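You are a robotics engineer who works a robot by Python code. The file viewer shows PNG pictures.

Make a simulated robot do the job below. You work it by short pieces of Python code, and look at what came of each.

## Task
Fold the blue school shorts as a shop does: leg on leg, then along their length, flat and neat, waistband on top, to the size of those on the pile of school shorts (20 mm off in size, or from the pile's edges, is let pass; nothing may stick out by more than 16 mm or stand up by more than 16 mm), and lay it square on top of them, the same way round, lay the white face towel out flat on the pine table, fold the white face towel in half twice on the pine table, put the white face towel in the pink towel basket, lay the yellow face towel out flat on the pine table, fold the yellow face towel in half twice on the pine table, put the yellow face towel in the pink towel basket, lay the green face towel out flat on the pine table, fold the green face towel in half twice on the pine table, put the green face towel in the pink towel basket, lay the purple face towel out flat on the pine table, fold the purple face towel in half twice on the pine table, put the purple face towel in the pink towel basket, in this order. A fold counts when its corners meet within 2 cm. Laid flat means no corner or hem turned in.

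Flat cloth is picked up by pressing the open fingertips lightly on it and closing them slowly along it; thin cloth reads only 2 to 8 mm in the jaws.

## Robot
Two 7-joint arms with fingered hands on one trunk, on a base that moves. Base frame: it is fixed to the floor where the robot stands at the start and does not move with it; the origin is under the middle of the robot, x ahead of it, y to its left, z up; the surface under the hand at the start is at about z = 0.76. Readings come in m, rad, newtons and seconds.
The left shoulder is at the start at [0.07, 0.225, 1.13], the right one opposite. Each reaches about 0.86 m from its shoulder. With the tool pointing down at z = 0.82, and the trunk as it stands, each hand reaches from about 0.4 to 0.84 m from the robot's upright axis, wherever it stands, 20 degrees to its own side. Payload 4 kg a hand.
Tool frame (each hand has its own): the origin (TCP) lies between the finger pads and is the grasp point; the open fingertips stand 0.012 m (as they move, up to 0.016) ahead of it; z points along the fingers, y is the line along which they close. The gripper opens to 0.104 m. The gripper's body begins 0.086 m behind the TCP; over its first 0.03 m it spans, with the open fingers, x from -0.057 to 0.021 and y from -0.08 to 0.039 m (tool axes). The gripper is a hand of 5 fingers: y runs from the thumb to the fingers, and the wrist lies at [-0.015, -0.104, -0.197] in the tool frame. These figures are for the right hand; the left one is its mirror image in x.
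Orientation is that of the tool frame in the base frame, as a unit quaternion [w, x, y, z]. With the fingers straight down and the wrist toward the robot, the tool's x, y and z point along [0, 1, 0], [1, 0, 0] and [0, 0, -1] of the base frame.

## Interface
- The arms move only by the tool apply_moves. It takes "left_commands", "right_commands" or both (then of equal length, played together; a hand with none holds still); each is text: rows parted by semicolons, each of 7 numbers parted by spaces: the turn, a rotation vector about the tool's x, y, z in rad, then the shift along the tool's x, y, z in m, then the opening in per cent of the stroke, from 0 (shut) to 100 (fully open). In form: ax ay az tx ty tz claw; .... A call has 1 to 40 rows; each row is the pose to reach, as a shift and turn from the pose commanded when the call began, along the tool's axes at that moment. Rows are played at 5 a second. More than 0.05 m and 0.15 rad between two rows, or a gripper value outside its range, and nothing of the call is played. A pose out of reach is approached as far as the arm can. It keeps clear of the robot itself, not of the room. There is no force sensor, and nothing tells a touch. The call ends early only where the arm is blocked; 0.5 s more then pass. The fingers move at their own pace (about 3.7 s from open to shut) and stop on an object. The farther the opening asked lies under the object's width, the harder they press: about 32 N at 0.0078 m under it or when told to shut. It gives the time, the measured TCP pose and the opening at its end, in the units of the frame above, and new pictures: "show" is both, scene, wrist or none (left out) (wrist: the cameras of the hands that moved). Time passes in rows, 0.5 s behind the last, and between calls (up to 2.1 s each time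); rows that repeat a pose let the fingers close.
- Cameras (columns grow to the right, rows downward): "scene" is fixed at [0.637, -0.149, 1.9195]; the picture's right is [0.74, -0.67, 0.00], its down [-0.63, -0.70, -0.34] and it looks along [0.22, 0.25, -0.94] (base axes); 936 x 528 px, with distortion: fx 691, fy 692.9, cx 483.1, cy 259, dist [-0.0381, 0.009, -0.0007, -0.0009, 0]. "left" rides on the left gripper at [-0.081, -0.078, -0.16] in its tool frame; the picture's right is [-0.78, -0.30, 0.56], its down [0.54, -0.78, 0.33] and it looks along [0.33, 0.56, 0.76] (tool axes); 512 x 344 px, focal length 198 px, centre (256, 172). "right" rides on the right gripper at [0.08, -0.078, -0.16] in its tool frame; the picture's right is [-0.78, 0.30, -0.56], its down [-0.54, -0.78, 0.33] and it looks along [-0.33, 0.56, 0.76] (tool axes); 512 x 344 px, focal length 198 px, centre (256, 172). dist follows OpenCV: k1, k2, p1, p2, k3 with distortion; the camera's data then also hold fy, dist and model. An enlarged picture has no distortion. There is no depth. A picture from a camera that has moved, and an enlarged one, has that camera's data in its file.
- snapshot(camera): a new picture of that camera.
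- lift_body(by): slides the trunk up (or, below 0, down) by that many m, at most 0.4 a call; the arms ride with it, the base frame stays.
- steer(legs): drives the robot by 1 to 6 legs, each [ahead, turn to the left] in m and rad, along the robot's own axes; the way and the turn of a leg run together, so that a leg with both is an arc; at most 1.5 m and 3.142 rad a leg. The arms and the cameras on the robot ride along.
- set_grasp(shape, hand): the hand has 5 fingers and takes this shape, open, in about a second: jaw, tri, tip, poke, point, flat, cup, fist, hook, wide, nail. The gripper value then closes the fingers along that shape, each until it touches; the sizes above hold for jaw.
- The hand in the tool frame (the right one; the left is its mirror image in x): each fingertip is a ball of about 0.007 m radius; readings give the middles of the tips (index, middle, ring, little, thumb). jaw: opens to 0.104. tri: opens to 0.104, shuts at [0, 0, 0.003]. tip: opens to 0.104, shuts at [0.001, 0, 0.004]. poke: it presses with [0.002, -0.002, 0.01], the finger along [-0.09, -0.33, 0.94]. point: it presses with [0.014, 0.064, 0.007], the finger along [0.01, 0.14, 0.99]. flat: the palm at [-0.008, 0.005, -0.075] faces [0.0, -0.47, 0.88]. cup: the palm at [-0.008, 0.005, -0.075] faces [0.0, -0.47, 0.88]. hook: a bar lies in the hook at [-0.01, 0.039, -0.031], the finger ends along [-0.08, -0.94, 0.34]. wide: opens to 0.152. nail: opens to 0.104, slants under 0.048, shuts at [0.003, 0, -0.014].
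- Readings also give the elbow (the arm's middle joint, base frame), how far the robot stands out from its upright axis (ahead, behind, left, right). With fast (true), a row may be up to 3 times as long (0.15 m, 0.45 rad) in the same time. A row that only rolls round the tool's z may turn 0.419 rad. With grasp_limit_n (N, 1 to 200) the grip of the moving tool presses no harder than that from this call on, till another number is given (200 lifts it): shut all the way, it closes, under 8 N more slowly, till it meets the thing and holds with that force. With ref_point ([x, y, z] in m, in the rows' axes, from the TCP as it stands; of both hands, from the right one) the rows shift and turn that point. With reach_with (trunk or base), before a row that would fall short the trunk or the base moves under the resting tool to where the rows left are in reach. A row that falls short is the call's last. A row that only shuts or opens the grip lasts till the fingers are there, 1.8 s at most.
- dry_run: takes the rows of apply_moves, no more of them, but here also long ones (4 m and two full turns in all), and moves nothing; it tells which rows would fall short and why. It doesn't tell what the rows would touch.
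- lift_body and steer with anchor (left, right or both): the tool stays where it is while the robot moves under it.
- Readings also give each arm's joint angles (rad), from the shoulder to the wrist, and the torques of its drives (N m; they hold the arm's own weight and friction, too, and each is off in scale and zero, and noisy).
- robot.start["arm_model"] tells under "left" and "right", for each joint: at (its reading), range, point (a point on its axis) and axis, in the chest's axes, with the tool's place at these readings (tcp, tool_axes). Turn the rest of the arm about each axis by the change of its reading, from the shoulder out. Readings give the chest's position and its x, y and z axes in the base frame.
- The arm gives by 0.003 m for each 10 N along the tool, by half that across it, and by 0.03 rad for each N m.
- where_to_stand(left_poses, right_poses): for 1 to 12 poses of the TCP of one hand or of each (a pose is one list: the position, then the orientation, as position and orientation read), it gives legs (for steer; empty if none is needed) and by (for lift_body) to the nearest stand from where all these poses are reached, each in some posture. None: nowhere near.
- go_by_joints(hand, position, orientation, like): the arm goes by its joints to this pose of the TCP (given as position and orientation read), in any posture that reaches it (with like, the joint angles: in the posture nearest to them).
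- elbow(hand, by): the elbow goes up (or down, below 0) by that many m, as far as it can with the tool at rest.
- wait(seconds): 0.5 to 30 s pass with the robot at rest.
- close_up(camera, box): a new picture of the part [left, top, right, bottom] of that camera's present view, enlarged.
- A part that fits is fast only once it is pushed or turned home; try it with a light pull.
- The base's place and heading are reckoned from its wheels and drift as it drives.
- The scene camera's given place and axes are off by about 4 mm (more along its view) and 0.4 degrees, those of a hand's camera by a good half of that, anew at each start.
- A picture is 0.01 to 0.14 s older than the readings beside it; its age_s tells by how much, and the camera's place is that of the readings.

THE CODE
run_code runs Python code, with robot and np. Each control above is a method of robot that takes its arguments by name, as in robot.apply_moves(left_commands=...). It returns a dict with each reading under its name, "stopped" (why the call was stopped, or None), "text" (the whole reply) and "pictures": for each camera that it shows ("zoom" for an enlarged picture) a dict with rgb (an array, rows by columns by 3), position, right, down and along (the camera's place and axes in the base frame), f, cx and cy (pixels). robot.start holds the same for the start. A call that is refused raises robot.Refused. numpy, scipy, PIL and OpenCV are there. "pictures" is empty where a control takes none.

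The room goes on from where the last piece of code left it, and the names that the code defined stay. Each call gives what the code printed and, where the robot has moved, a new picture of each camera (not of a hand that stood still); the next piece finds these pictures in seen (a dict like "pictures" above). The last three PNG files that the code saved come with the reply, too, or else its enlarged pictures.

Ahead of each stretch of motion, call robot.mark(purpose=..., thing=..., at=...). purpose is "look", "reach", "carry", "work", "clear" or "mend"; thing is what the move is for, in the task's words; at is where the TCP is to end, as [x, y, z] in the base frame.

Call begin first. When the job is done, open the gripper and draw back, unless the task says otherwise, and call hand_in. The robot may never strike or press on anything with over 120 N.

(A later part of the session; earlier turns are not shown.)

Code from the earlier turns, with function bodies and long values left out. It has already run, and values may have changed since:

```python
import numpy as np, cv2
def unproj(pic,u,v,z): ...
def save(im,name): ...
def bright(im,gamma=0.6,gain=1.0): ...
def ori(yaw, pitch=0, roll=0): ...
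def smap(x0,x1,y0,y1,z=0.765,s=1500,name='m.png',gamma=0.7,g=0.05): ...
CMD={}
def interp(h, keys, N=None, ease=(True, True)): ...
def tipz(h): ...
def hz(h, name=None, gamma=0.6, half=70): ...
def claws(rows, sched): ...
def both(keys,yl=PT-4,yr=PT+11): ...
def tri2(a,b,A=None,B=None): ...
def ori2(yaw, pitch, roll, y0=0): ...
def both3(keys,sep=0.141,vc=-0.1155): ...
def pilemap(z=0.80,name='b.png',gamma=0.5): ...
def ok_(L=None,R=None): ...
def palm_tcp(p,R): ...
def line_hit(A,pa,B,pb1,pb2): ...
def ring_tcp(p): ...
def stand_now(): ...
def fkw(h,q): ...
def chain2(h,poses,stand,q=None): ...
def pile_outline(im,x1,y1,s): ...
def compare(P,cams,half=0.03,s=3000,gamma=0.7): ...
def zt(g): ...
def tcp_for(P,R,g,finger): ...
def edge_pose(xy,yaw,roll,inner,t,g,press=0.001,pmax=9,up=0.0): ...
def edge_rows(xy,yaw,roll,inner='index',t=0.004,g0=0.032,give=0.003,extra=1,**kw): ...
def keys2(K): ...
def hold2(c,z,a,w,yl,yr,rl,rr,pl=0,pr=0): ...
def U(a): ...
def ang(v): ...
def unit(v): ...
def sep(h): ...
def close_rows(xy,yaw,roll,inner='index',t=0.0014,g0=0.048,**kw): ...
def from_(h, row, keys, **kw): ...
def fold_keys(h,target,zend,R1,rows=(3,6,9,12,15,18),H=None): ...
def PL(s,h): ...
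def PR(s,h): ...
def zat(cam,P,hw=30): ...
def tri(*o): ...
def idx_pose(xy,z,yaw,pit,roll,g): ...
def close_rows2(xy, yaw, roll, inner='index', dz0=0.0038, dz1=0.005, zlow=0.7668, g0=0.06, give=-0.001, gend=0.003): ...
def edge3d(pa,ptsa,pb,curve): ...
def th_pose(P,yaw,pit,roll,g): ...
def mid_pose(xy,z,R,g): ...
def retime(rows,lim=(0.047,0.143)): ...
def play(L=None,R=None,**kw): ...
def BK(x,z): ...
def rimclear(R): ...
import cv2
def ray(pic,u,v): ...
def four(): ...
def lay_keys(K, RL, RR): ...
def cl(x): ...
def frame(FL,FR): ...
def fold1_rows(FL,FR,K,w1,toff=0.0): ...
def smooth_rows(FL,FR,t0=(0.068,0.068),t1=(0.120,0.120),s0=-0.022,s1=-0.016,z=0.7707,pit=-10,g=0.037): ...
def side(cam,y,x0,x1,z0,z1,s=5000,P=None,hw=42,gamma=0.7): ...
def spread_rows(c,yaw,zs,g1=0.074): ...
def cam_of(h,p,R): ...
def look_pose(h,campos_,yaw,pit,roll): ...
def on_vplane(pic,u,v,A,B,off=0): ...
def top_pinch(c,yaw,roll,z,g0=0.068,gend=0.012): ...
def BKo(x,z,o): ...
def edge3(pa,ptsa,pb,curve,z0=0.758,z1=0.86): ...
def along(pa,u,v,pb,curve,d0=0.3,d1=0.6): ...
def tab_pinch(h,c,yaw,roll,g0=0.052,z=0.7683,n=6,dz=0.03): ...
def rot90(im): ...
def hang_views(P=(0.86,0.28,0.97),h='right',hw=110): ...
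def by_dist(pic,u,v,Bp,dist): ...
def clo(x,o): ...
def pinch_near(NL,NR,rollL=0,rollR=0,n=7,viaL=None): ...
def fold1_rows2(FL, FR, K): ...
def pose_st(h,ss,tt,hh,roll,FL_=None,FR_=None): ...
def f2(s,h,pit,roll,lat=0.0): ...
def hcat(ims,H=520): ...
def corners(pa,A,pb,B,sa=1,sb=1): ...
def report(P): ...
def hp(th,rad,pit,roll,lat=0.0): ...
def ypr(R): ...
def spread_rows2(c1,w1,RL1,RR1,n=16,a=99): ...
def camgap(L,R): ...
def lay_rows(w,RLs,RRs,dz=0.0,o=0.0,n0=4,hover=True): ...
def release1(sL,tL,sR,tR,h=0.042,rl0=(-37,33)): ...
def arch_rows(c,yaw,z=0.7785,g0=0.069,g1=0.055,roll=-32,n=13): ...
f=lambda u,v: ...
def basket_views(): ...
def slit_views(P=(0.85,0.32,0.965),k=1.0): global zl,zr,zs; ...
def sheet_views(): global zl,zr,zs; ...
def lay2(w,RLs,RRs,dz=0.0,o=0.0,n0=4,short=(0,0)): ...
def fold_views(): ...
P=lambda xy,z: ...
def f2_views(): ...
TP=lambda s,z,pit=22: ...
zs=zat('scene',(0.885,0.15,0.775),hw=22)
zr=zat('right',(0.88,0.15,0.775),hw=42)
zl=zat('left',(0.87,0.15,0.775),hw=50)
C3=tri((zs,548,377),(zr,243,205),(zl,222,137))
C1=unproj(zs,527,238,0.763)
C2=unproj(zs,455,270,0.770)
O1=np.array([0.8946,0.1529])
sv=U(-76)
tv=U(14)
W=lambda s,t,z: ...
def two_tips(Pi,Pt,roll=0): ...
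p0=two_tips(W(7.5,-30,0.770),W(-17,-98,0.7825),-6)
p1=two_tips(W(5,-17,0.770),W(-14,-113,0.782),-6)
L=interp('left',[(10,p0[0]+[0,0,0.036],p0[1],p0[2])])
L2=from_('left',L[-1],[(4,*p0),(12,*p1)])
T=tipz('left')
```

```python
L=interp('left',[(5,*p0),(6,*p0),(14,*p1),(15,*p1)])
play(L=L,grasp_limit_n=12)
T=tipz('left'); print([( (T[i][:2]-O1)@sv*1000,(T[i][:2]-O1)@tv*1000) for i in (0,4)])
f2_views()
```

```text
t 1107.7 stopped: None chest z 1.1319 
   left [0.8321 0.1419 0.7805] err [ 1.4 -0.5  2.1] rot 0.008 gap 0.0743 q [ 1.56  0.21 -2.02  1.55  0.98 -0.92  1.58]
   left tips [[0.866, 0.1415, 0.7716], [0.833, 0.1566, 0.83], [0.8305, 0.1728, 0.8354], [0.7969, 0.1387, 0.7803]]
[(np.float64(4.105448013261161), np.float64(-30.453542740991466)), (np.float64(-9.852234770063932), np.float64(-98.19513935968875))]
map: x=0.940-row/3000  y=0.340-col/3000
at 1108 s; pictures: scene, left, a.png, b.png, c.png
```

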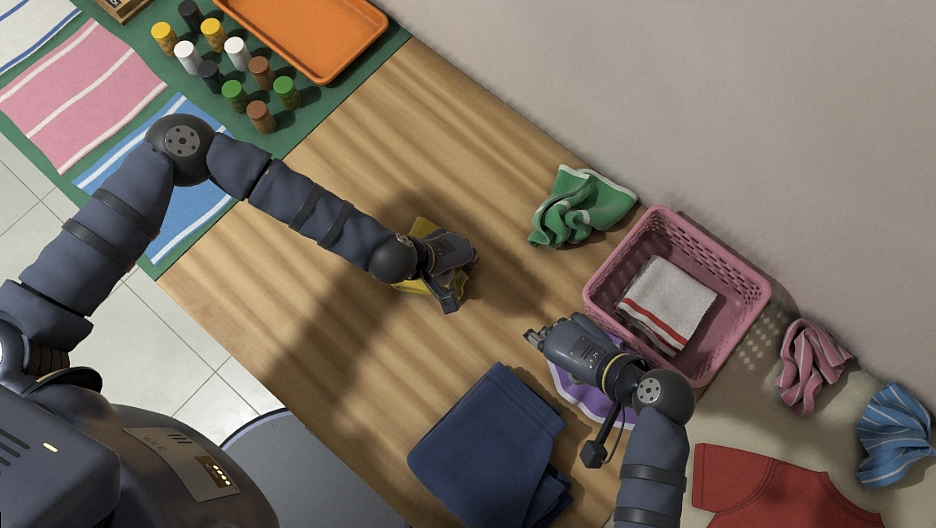

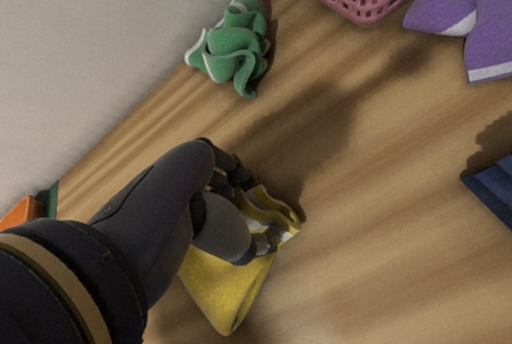

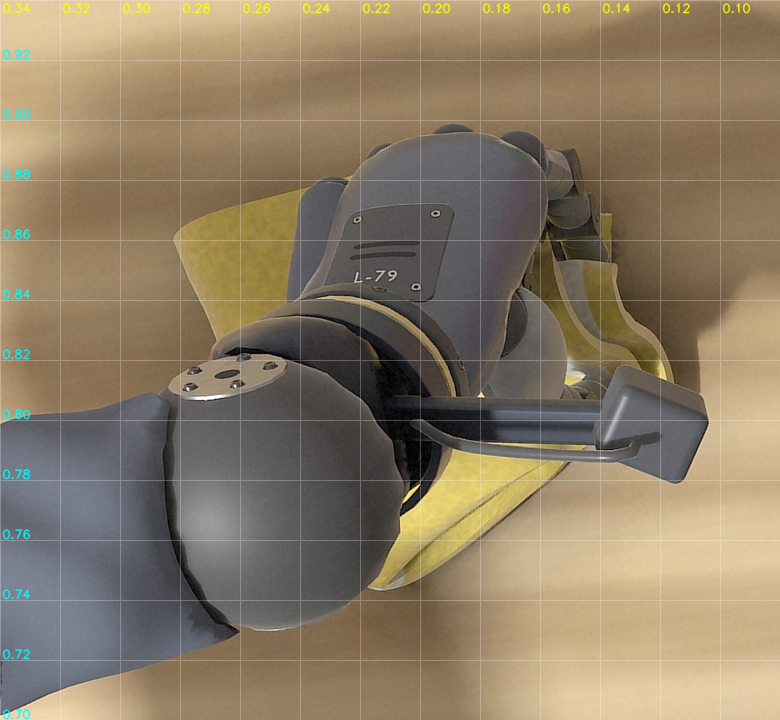

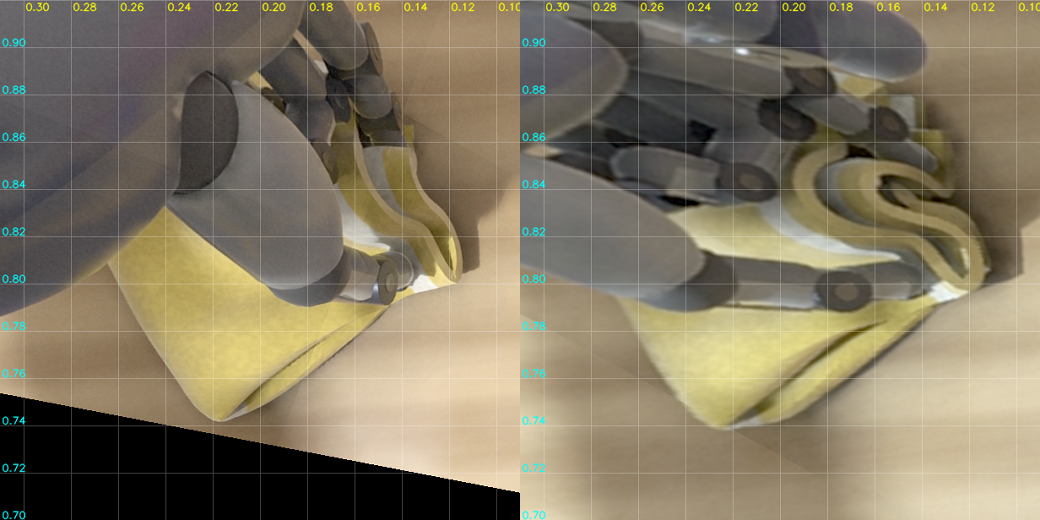

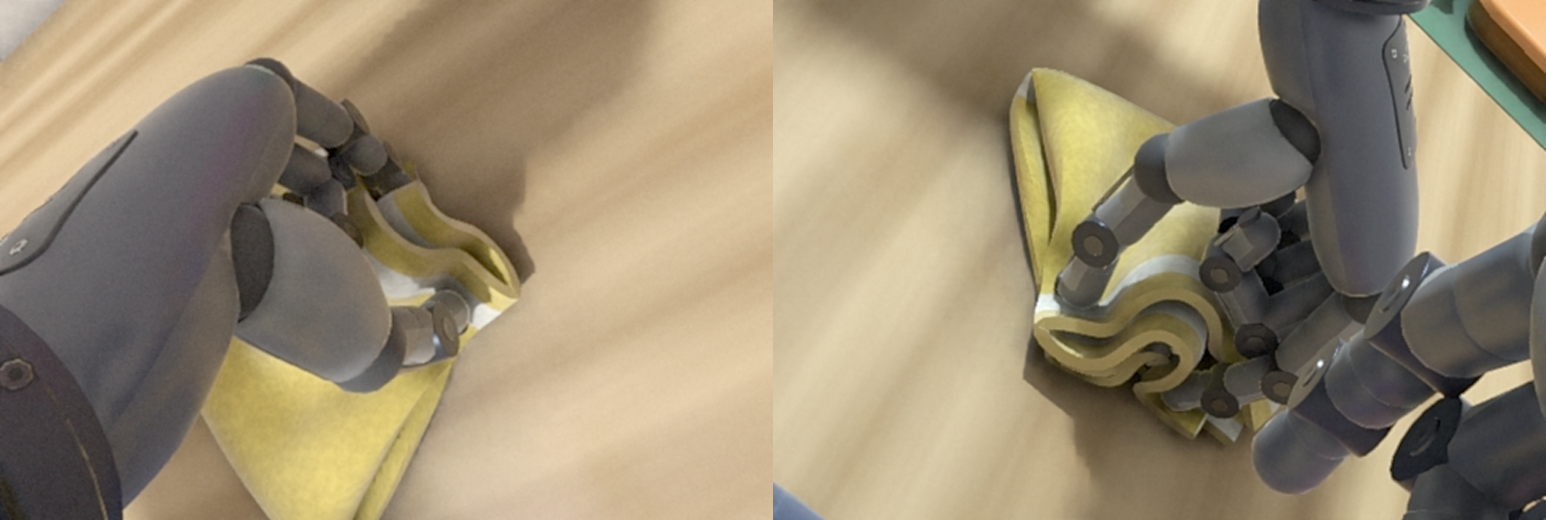

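```python
r=robot.snapshot(camera='left'); print(r['text'][:1500])
r=robot.dry_run(left_commands='0 0 0 0 0 0 78'); print(r['text'][:1500])
print([round(x[2],1) for x in L])
zr=zat('right',(0.84,0.14,0.78),hw=45); save(cv2.resize(bright(zr['rgb'],0.6),None,fx=2,fy=2,interpolation=cv2.INTER_CUBIC),'a.png')
zl=zat('left',(0.84,0.14,0.78),hw=60); save(cv2.resize(bright(zl['rgb'],0.5),None,fx=2,fy=2,interpolation=cv2.INTER_CUBIC),'b.png')
```

```text
taken
every row is in reach
left fingertips at the last pose, as now bent (base frame): [[0.855, 0.142, 0.772], [0.832, 0.157, 0.833], [0.83, 0.174, 0.837], [0.83, 0.185, 0.842], [0.803, 0.14, 0.778]]
[54.2, 54.2, 54.2, 54.2, 54.2, 54.2, 57.2, 60.3, 63.3, 66.3, 69.4, 72.4, 75.4, 78.5, 78.5]
at 1108 s; pictures: scene, a.png, b.png
```

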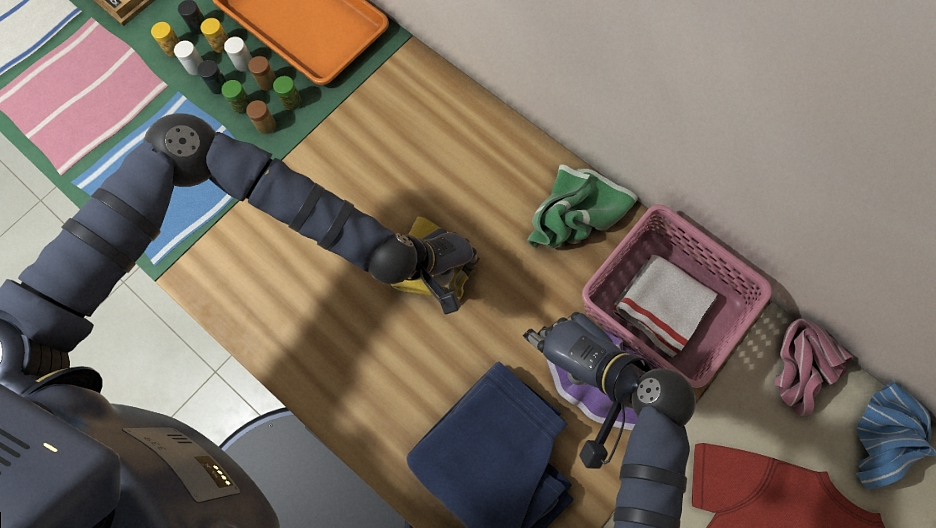

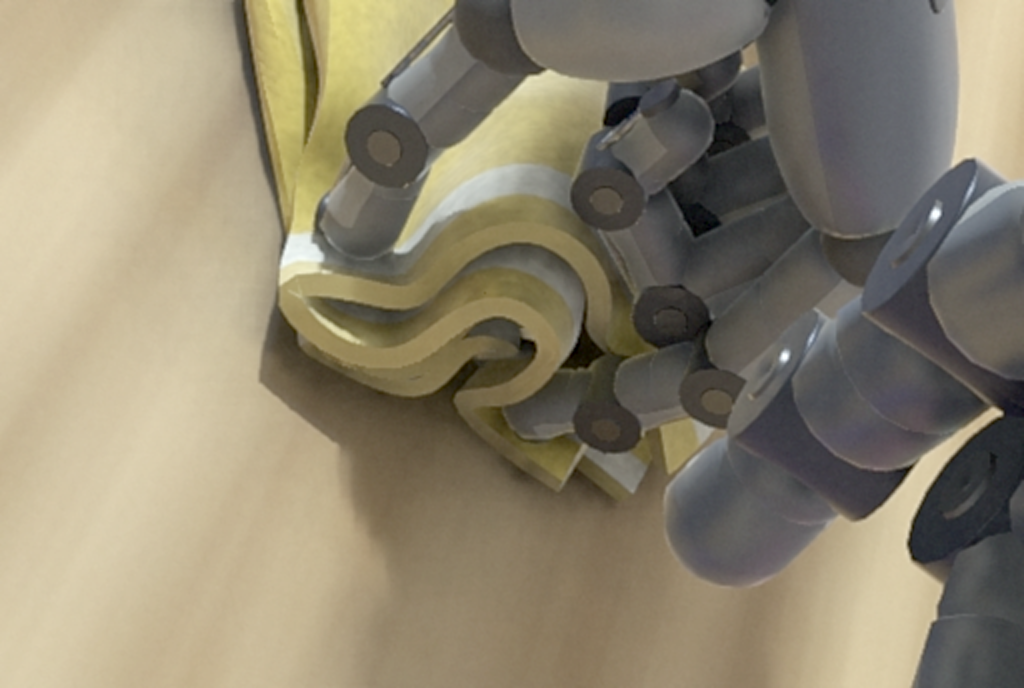

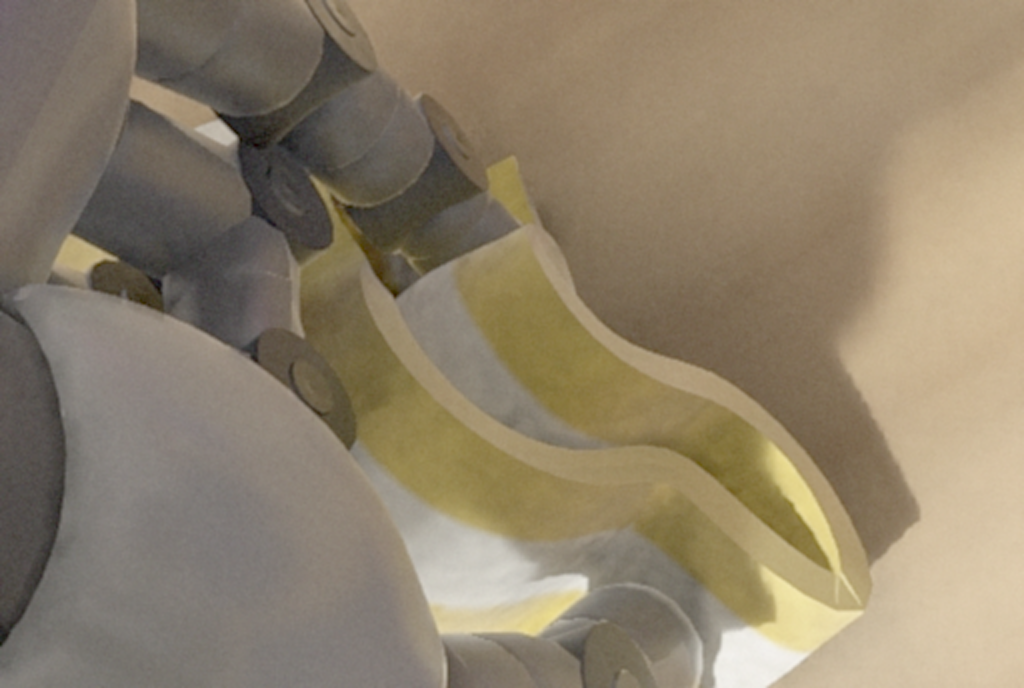

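```python
p2=two_tips(W(5,-11,0.7728),W(-9,-122,0.7835),-6); print(p2[0],ypr(p2[1]),p2[2],CMD['left'][0])
L=claws(interp('left',[(3,CMD['left'][0]+[0,0,0.0018],None,100),(11,p2[0],p2[1],100)]),{0:100})
play(L=L,grasp_limit_n=200)
T=tipz('left'); print([( (T[i][:2]-O1)@sv*1000,(T[i][:2]-O1)@tv*1000) for i in (0,4)])
f2_views()
```

```text
[0.8297 0.1396 0.7803] [ 6.8 -5.5 -6. ] 91.72105930923196 [0.8307 0.1424 0.7784]
t 1111.6 stopped: None chest z 1.1319 
   left [0.8295 0.1392 0.7802] err [-0.2 -0.4 -0.1] rot 0.006 gap 0.0918 q [ 1.56  0.2  -2.02  1.57  0.93 -0.99  1.7 ]
   left tips [[0.8802, 0.1447, 0.7711], [0.828, 0.1527, 0.826], [0.8241, 0.1681, 0.8331], [0.7705, 0.132, 0.7854]]
[(np.float64(4.509132399824468), np.float64(-15.991911487308768)), (np.float64(-9.73436629781609), np.float64(-125.50657729491019))]
map: x=0.940-row/3000  y=0.340-col/3000
at 1119 s; pictures: scene, left, a.png, b.png, c.png
```

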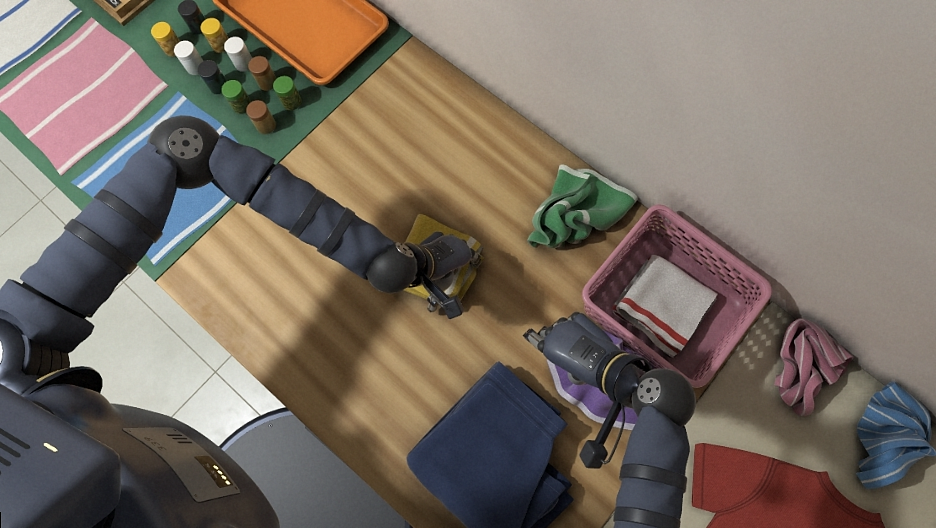

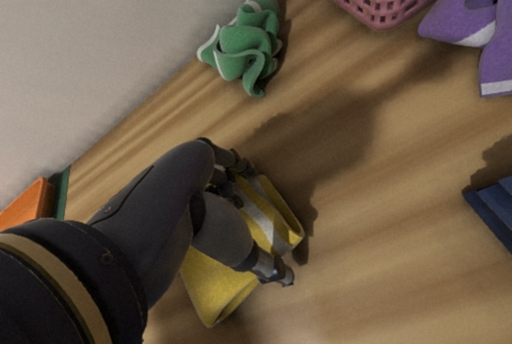

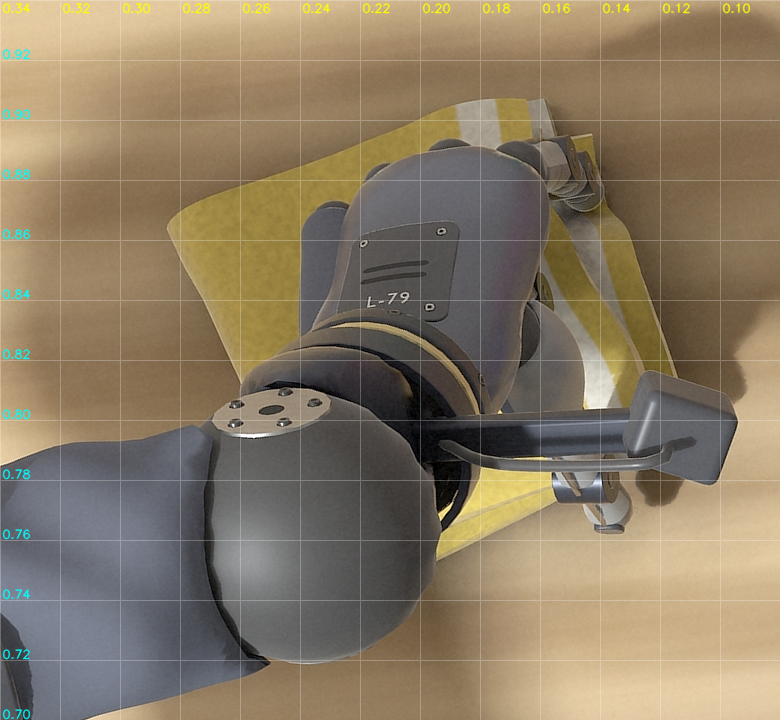

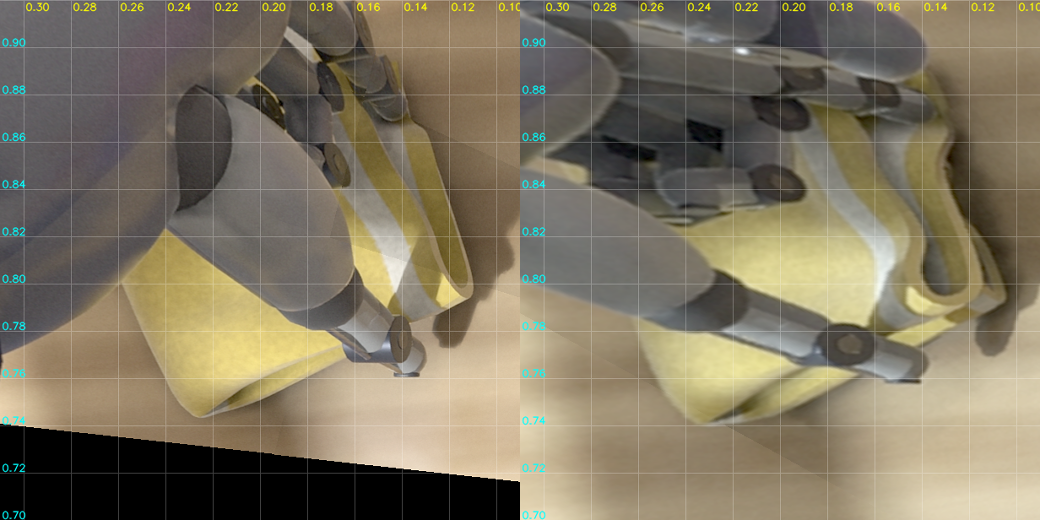

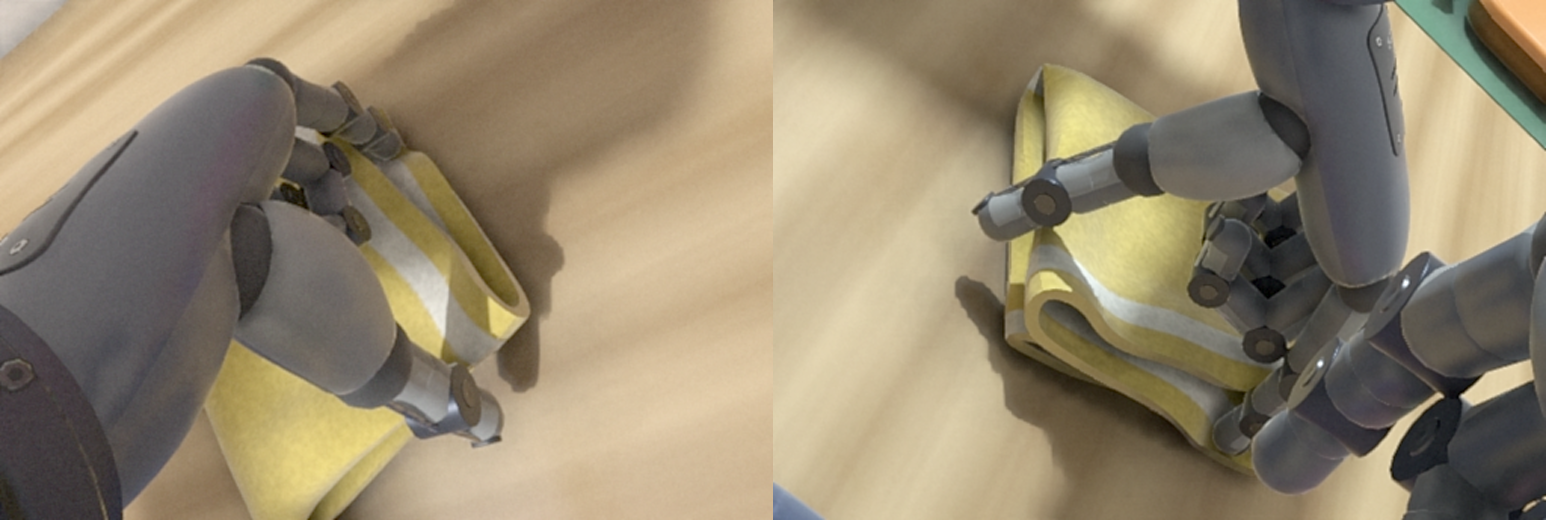

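```python
L=claws(interp('left',[(5,CMD['left'][0]+np.r_[0.011*U(38),0.0002],None,100)]),{0:100})
play(L=L)
T=tipz('left')
smap(0.74,0.94,0.08,0.30,z=0.772,s=3500,name='a.png',g=0.02)
zs=zat('scene',(0.90,0.155,0.775),hw=22); save(bright(zs['rgb'],0.6),'b.png')
zr=zat('right',(0.85,0.14,0.78),hw=45); save(cv2.resize(bright(zr['rgb'],0.6),None,fx=2,fy=2,interpolation=cv2.INTER_CUBIC),'c.png')
```

```text
t 1122.8 stopped: None chest z 1.1319 
   left [0.838  0.1461 0.7804] err [-0.4 -0.2 -0.1] rot 0.003 gap 0.0889 q [ 1.55  0.21 -2.01  1.55  0.94 -0.97  1.66]
   left tips [[0.8876, 0.1507, 0.7717], [0.8366, 0.1595, 0.8262], [0.8328, 0.175, 0.8334], [0.779, 0.1391, 0.7857]]
map: x=0.940-row/3500  y=0.300-col/3500
at 1127 s; pictures: scene, left, a.png, b.png, c.png
```

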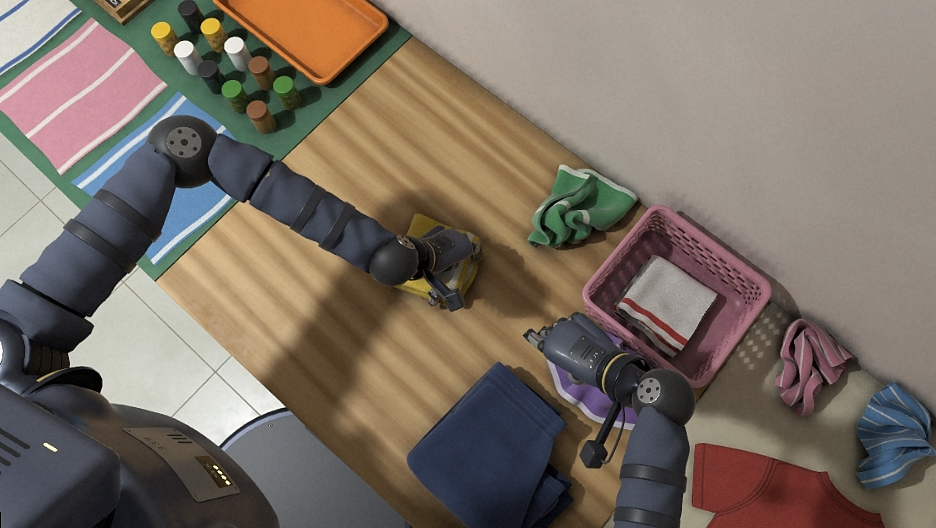

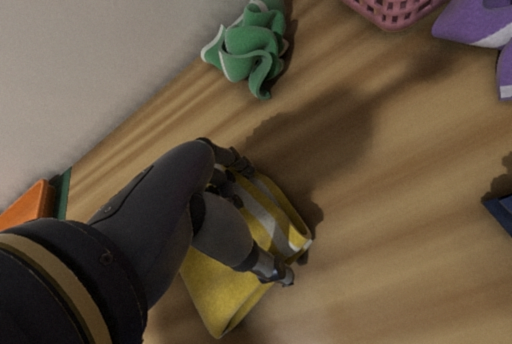

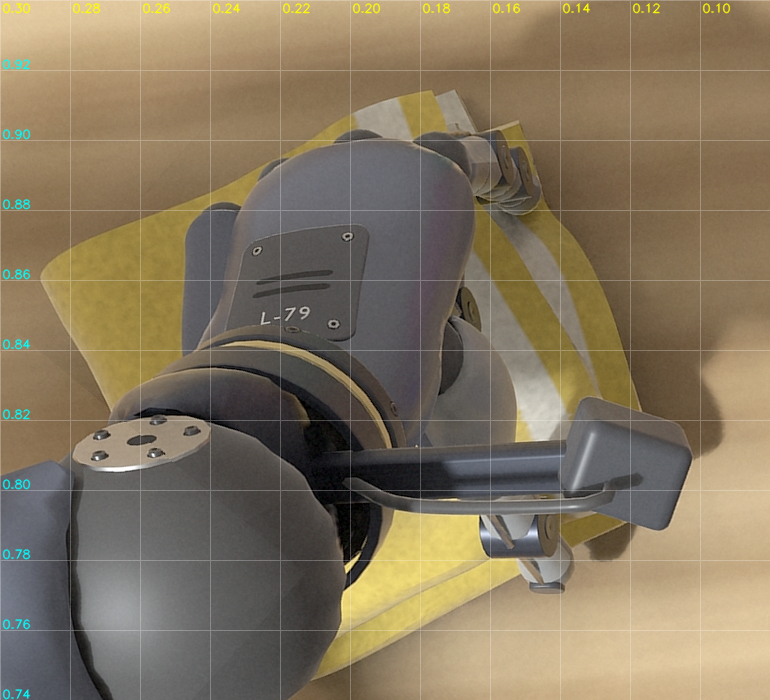

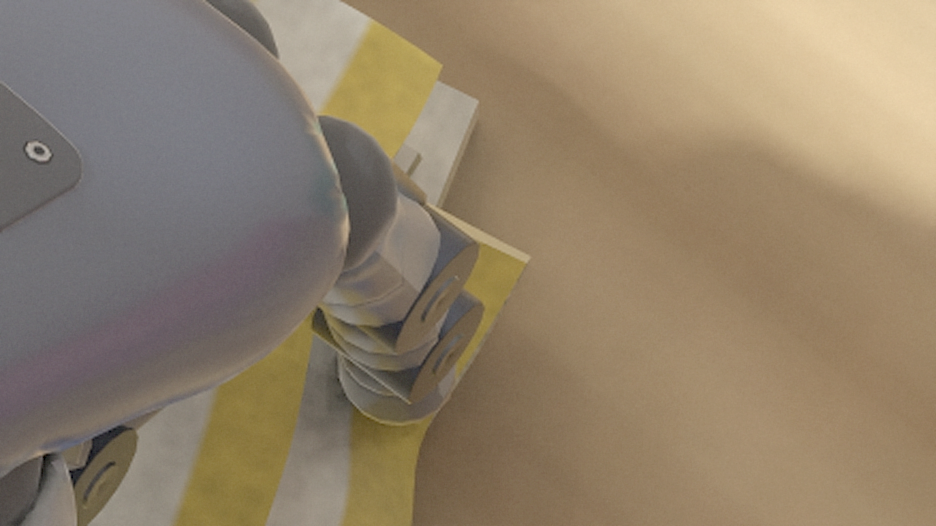

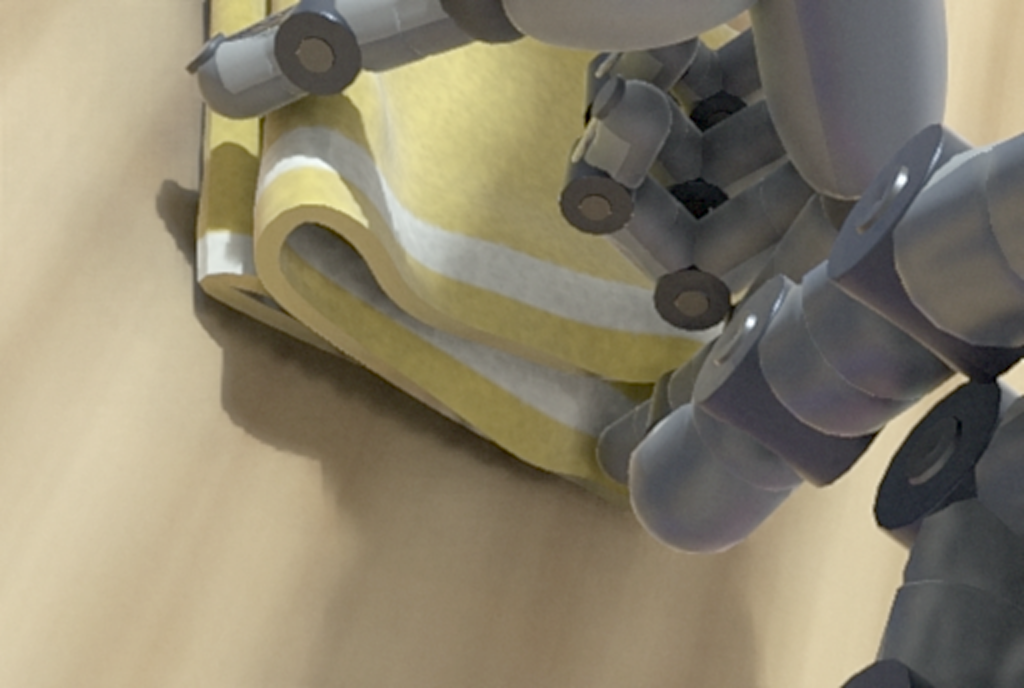

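```python
L=interp('left',[(3,CMD['left'][0]+[0,-0.002,0.022],None,100),(11,(0.835,0.20,0.865),ori(-55,5,4),70)])
play(L=L,grasp_limit_n=12)
f2_views()
```

```text
t 1132.8 stopped: None chest z 1.1299 
   left [0.8349 0.1998 0.8647] err [-0.1 -0.2 -0.3] rot 0.005 gap 0.0703 q [ 1.78  0.5  -2.1   1.66  1.69 -0.4  -0.04]
map: x=0.940-row/3000  y=0.340-col/3000
at 1133 s; pictures: scene, left, a.png, b.png, c.png
```

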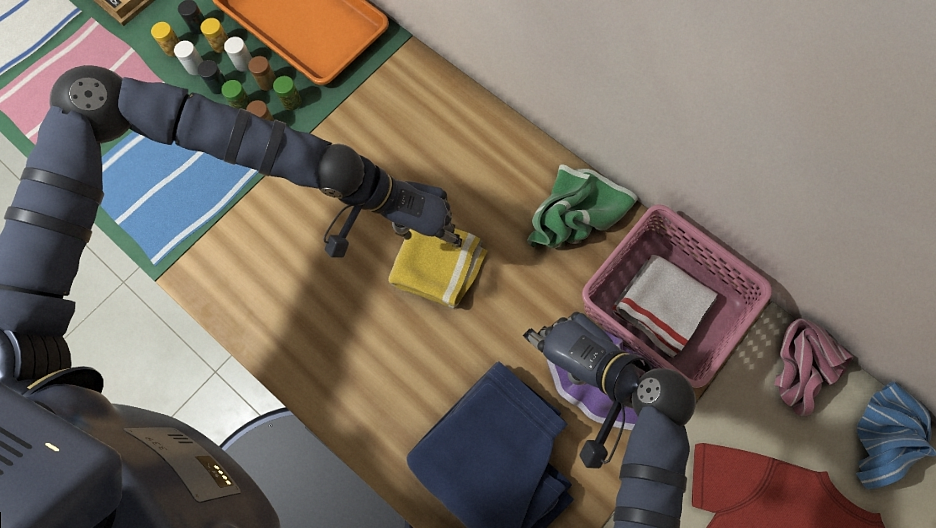

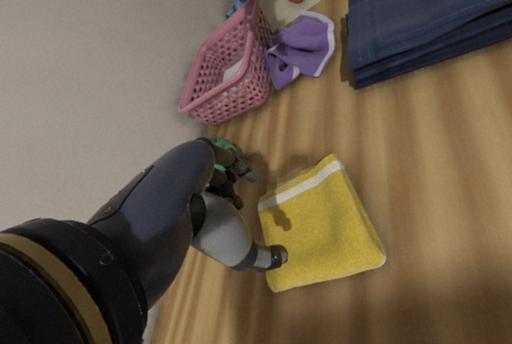

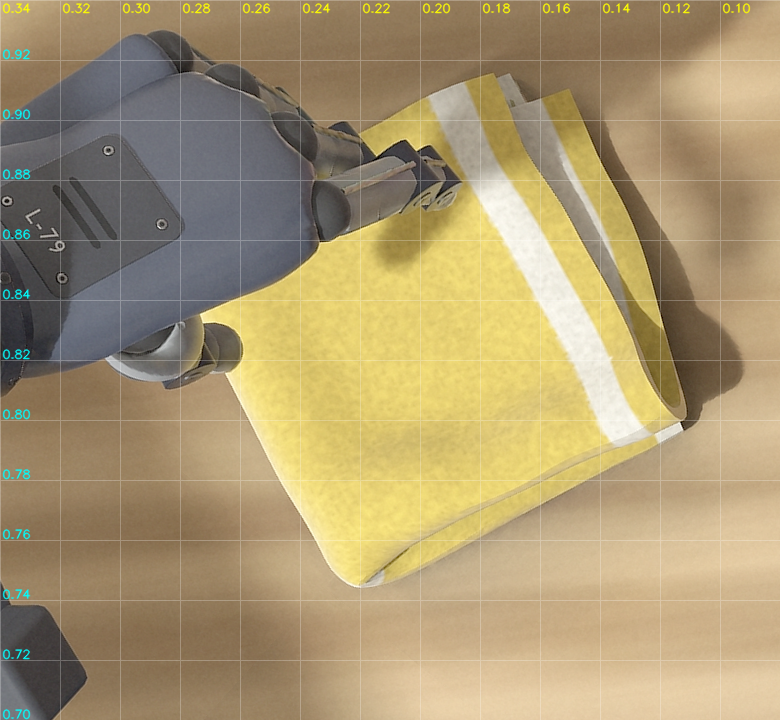

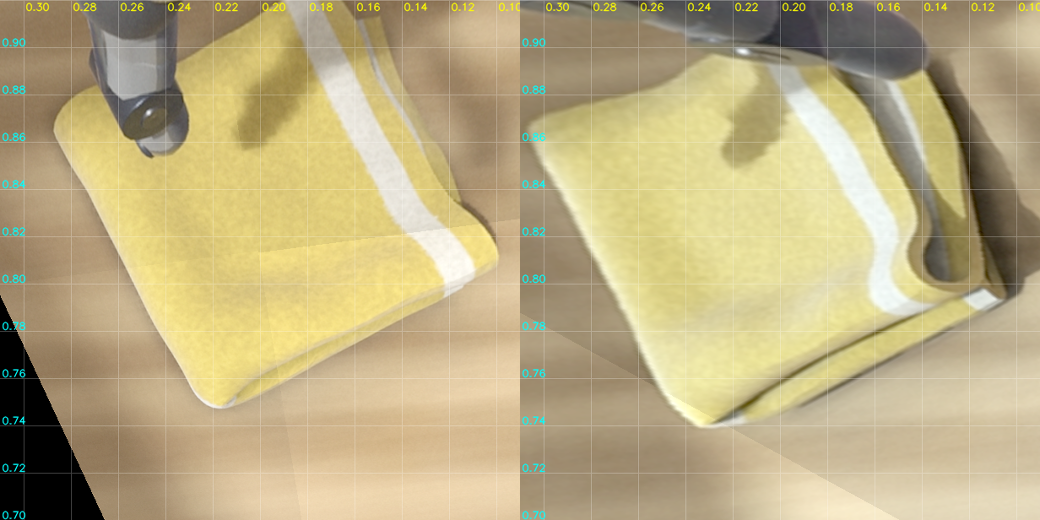

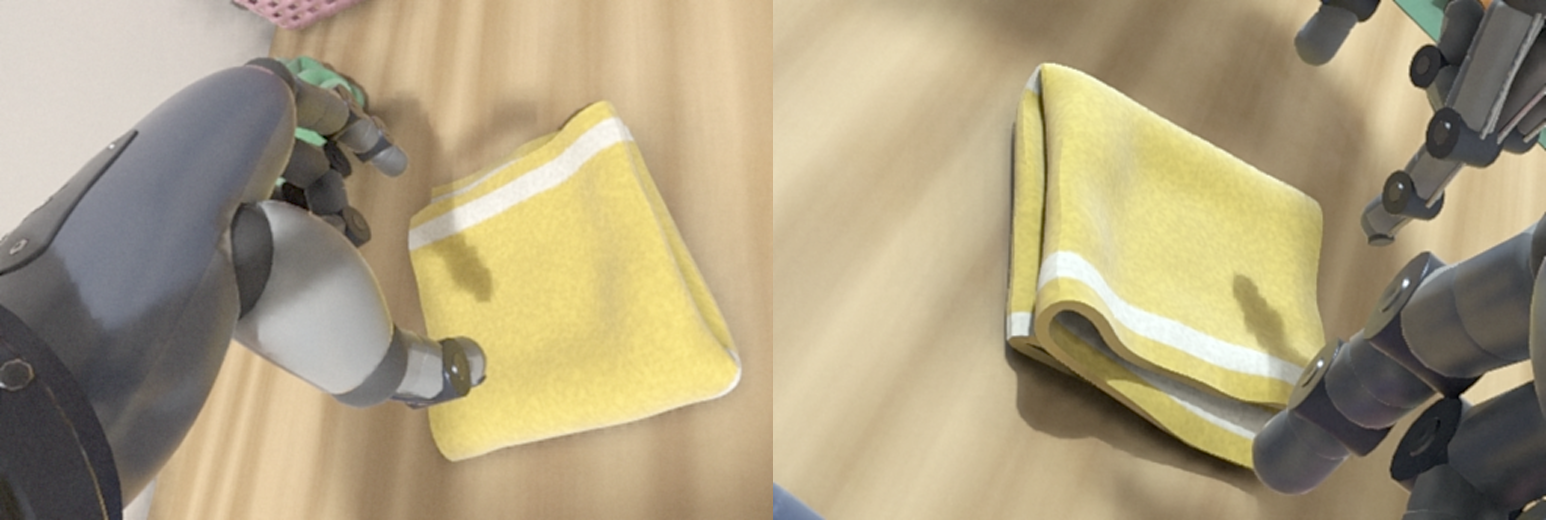

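```python
O1=np.array([0.917,0.172]); sv=U(-62.5); tv=U(27.5)
def rise_pinch(Pin,d,zprof,inner,dist0,roll=0,gend=0.003,creep=0.0):
    # inner tip stays at Pin; the outer one starts dist0 away along d and closes in, at height zprof(horizontal distance)
    g0=dist0-0.017; n=int(np.ceil((g0-gend)/0.0058))+1; out=[]
    for i in range(n+1):
        g=max(gend,g0-0.029*(0.2*i+0.05)) if i else g0; s=g+0.017
        dz=np.interp(s,*zprof)-Pin[2]; pit=np.degrees(np.arcsin(np.clip(dz/s,-0.5,0.5)))
        R=ori(ang(d),pit,roll) if inner=='thumb' else ori(ang(-d),-pit,roll)
        out.append((tcp_for(Pin,R,g,inner),R,g0/0.104*100 if i==0 else 0))
    return out
C=rise_pinch(W(-33,-68,0.7808),sv,([0.020,0.031,0.037,0.043,0.049,0.055],[0.7835,0.7835,0.781,0.7755,0.7708,0.7696]),'thumb',0.063,roll=3)
print([ypr(c[1])[1] for c in C])
robot.mark(purpose='mend',thing='yellow face towel',at=C[-1][0].round(3).tolist())
A_=interp('left',[(5,C[0][0]+[0,0,0.02],C[0][1],C[0][2]),(8,*C[0])])
L=A_+C[1:]+from_('left',C[-1],[(4,C[-1][0]+np.r_[-0.008*sv,0.028],None,0)])
print(ok_(L=L),camgap(L,[tuple(CMD['right'])]*len(L)))
play(L=L,grasp_limit_n=12)
print(sep('left'))
f2_views()
```

```text
[np.float64(-10.2), np.float64(-11.6), np.float64(-11.8), np.float64(-8.1), np.float64(-1.6), np.float64(3.6), np.float64(5.8), np.float64(7.4), np.float64(7.8), np.float64(7.8)]
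ok (np.float64(0.353), np.float64(0.427))
t 1137.5 stopped: None chest z 1.126 
   left [0.8412 0.1682 0.8136] err [-0.6 -0.4 -0.9] rot 0.005 gap 0.0000 q [ 1.56  0.45 -1.96  1.51  1.83 -0.41 -0.4 ]
0.01948281293858769
map: x=0.940-row/3000  y=0.340-col/3000
at 1138 s; pictures: scene, left, a.png, b.png, c.png
```

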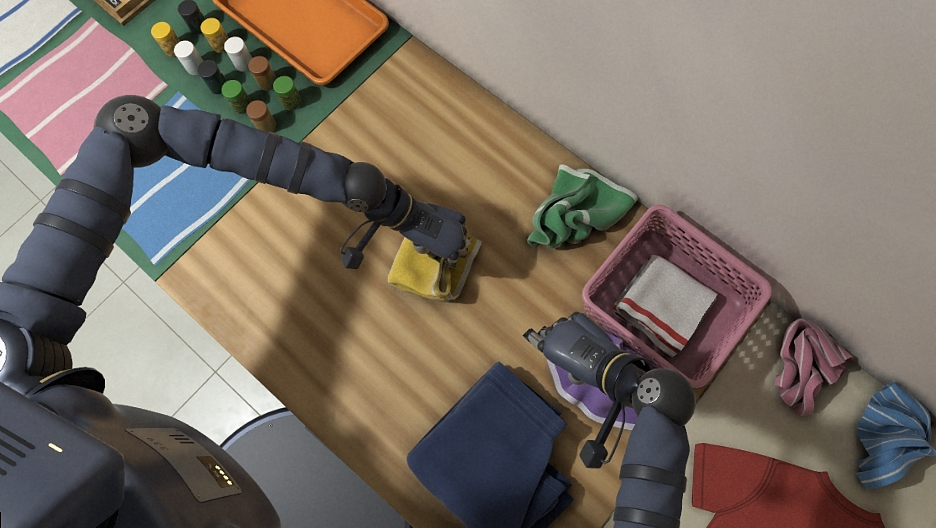

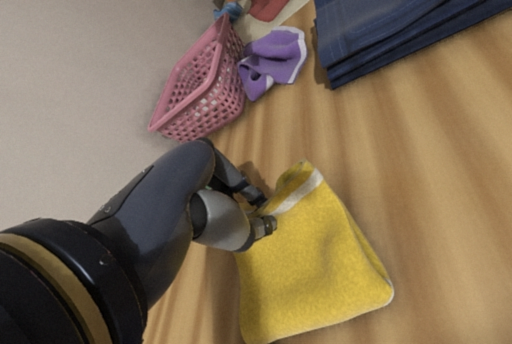

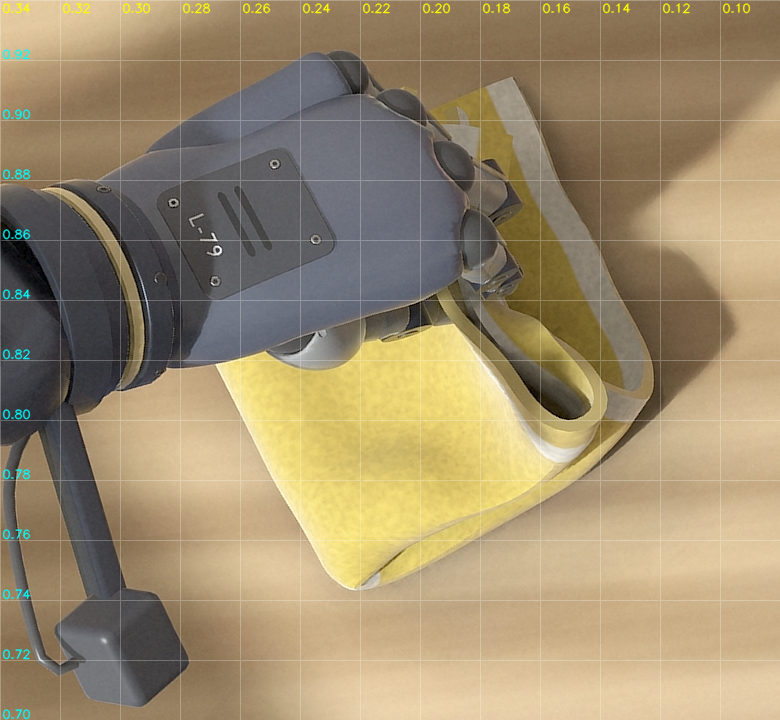

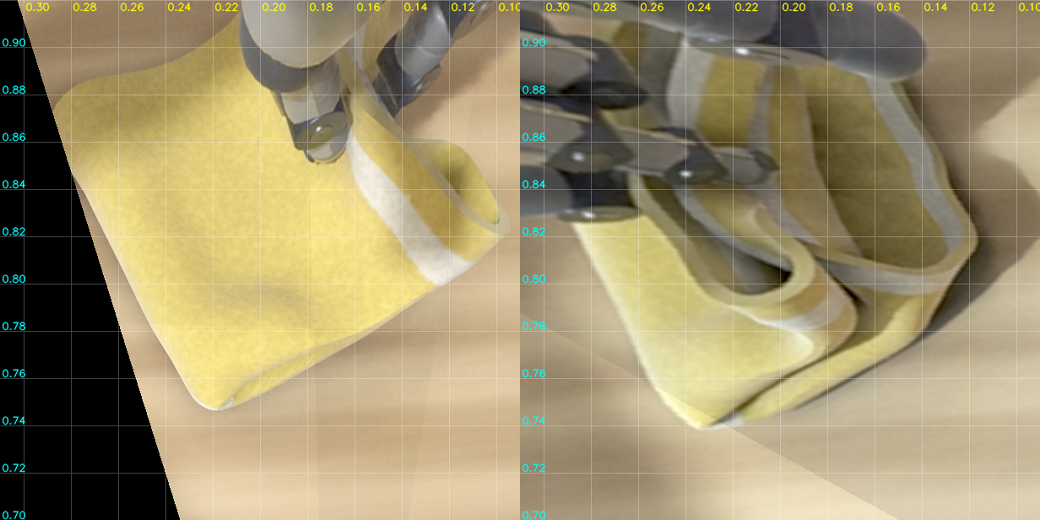

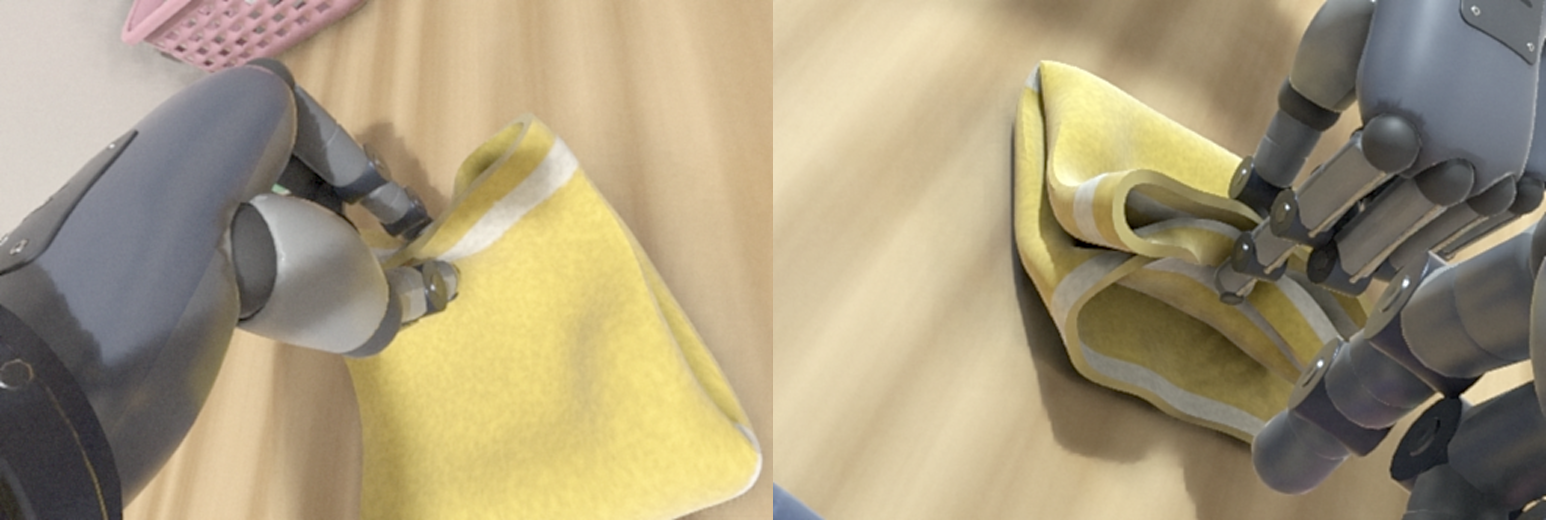

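```python
p=CMD['left'][0]
L=claws(interp('left',[(3,p,None,14),(7,p+np.r_[-0.008*sv,0.012],None,14)]),{0:14})
play(L=L,grasp_limit_n=12)
print(sep('left'))
zr=zat('right',(0.84,0.16,0.79),hw=50); save(cv2.resize(bright(zr['rgb'],0.6),None,fx=2,fy=2,interpolation=cv2.INTER_CUBIC),'a.png')
save(hz('left',half=80),'b.png')
```

```text
t 1139.9 stopped: None chest z 1.129 
   left [0.8377 0.1758 0.8258] err [-0.4  0.1 -0.7] rot 0.005 gap 0.0135 q [ 1.6   0.48 -1.99  1.54  1.86 -0.4  -0.4 ]
0.02863703895307614
at 1140 s; pictures: scene, left, a.png, b.png
```

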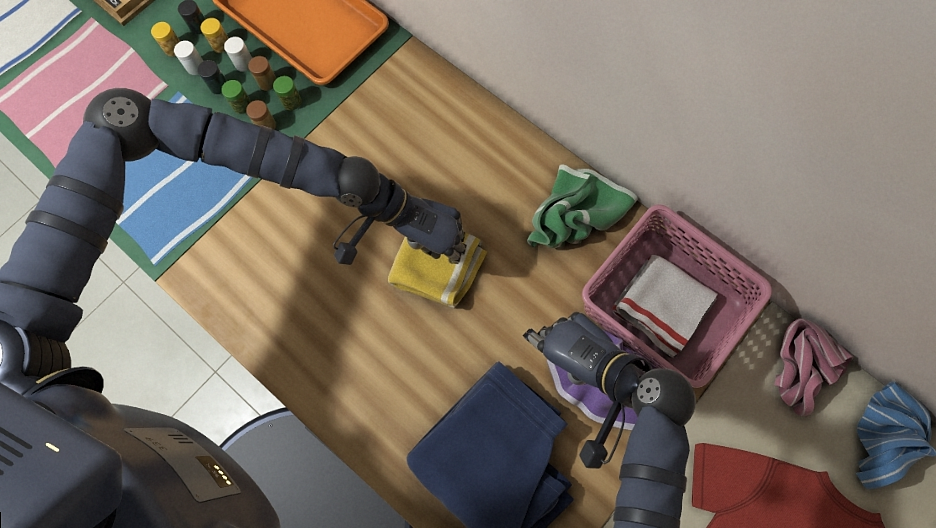

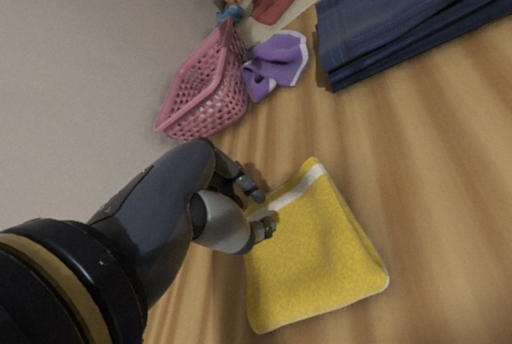

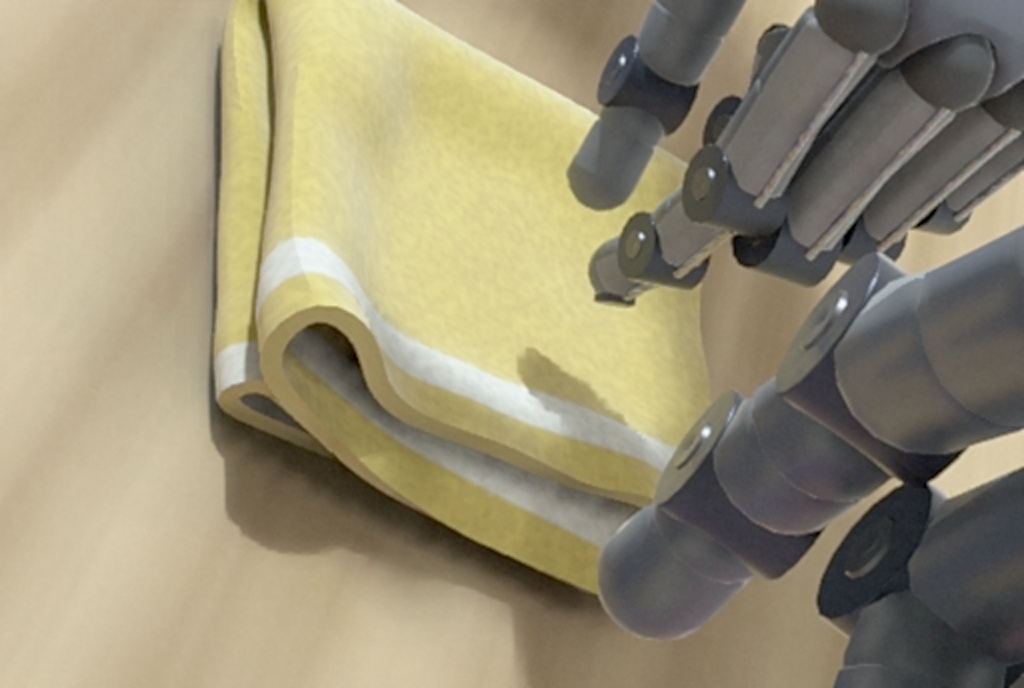

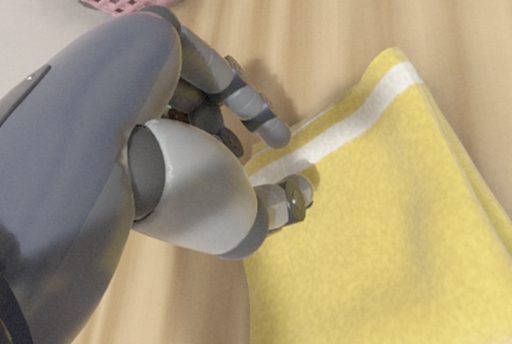

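```python
smap(0.74,0.94,0.08,0.30,z=0.772,s=3500,name='a.png',g=0.02)
zs=zat('scene',(0.90,0.155,0.775),hw=22); save(bright(zs['rgb'],0.6),'b.png')
```

```text
map: x=0.940-row/3500  y=0.300-col/3500
at 1140 s; pictures: a.png, b.png
```

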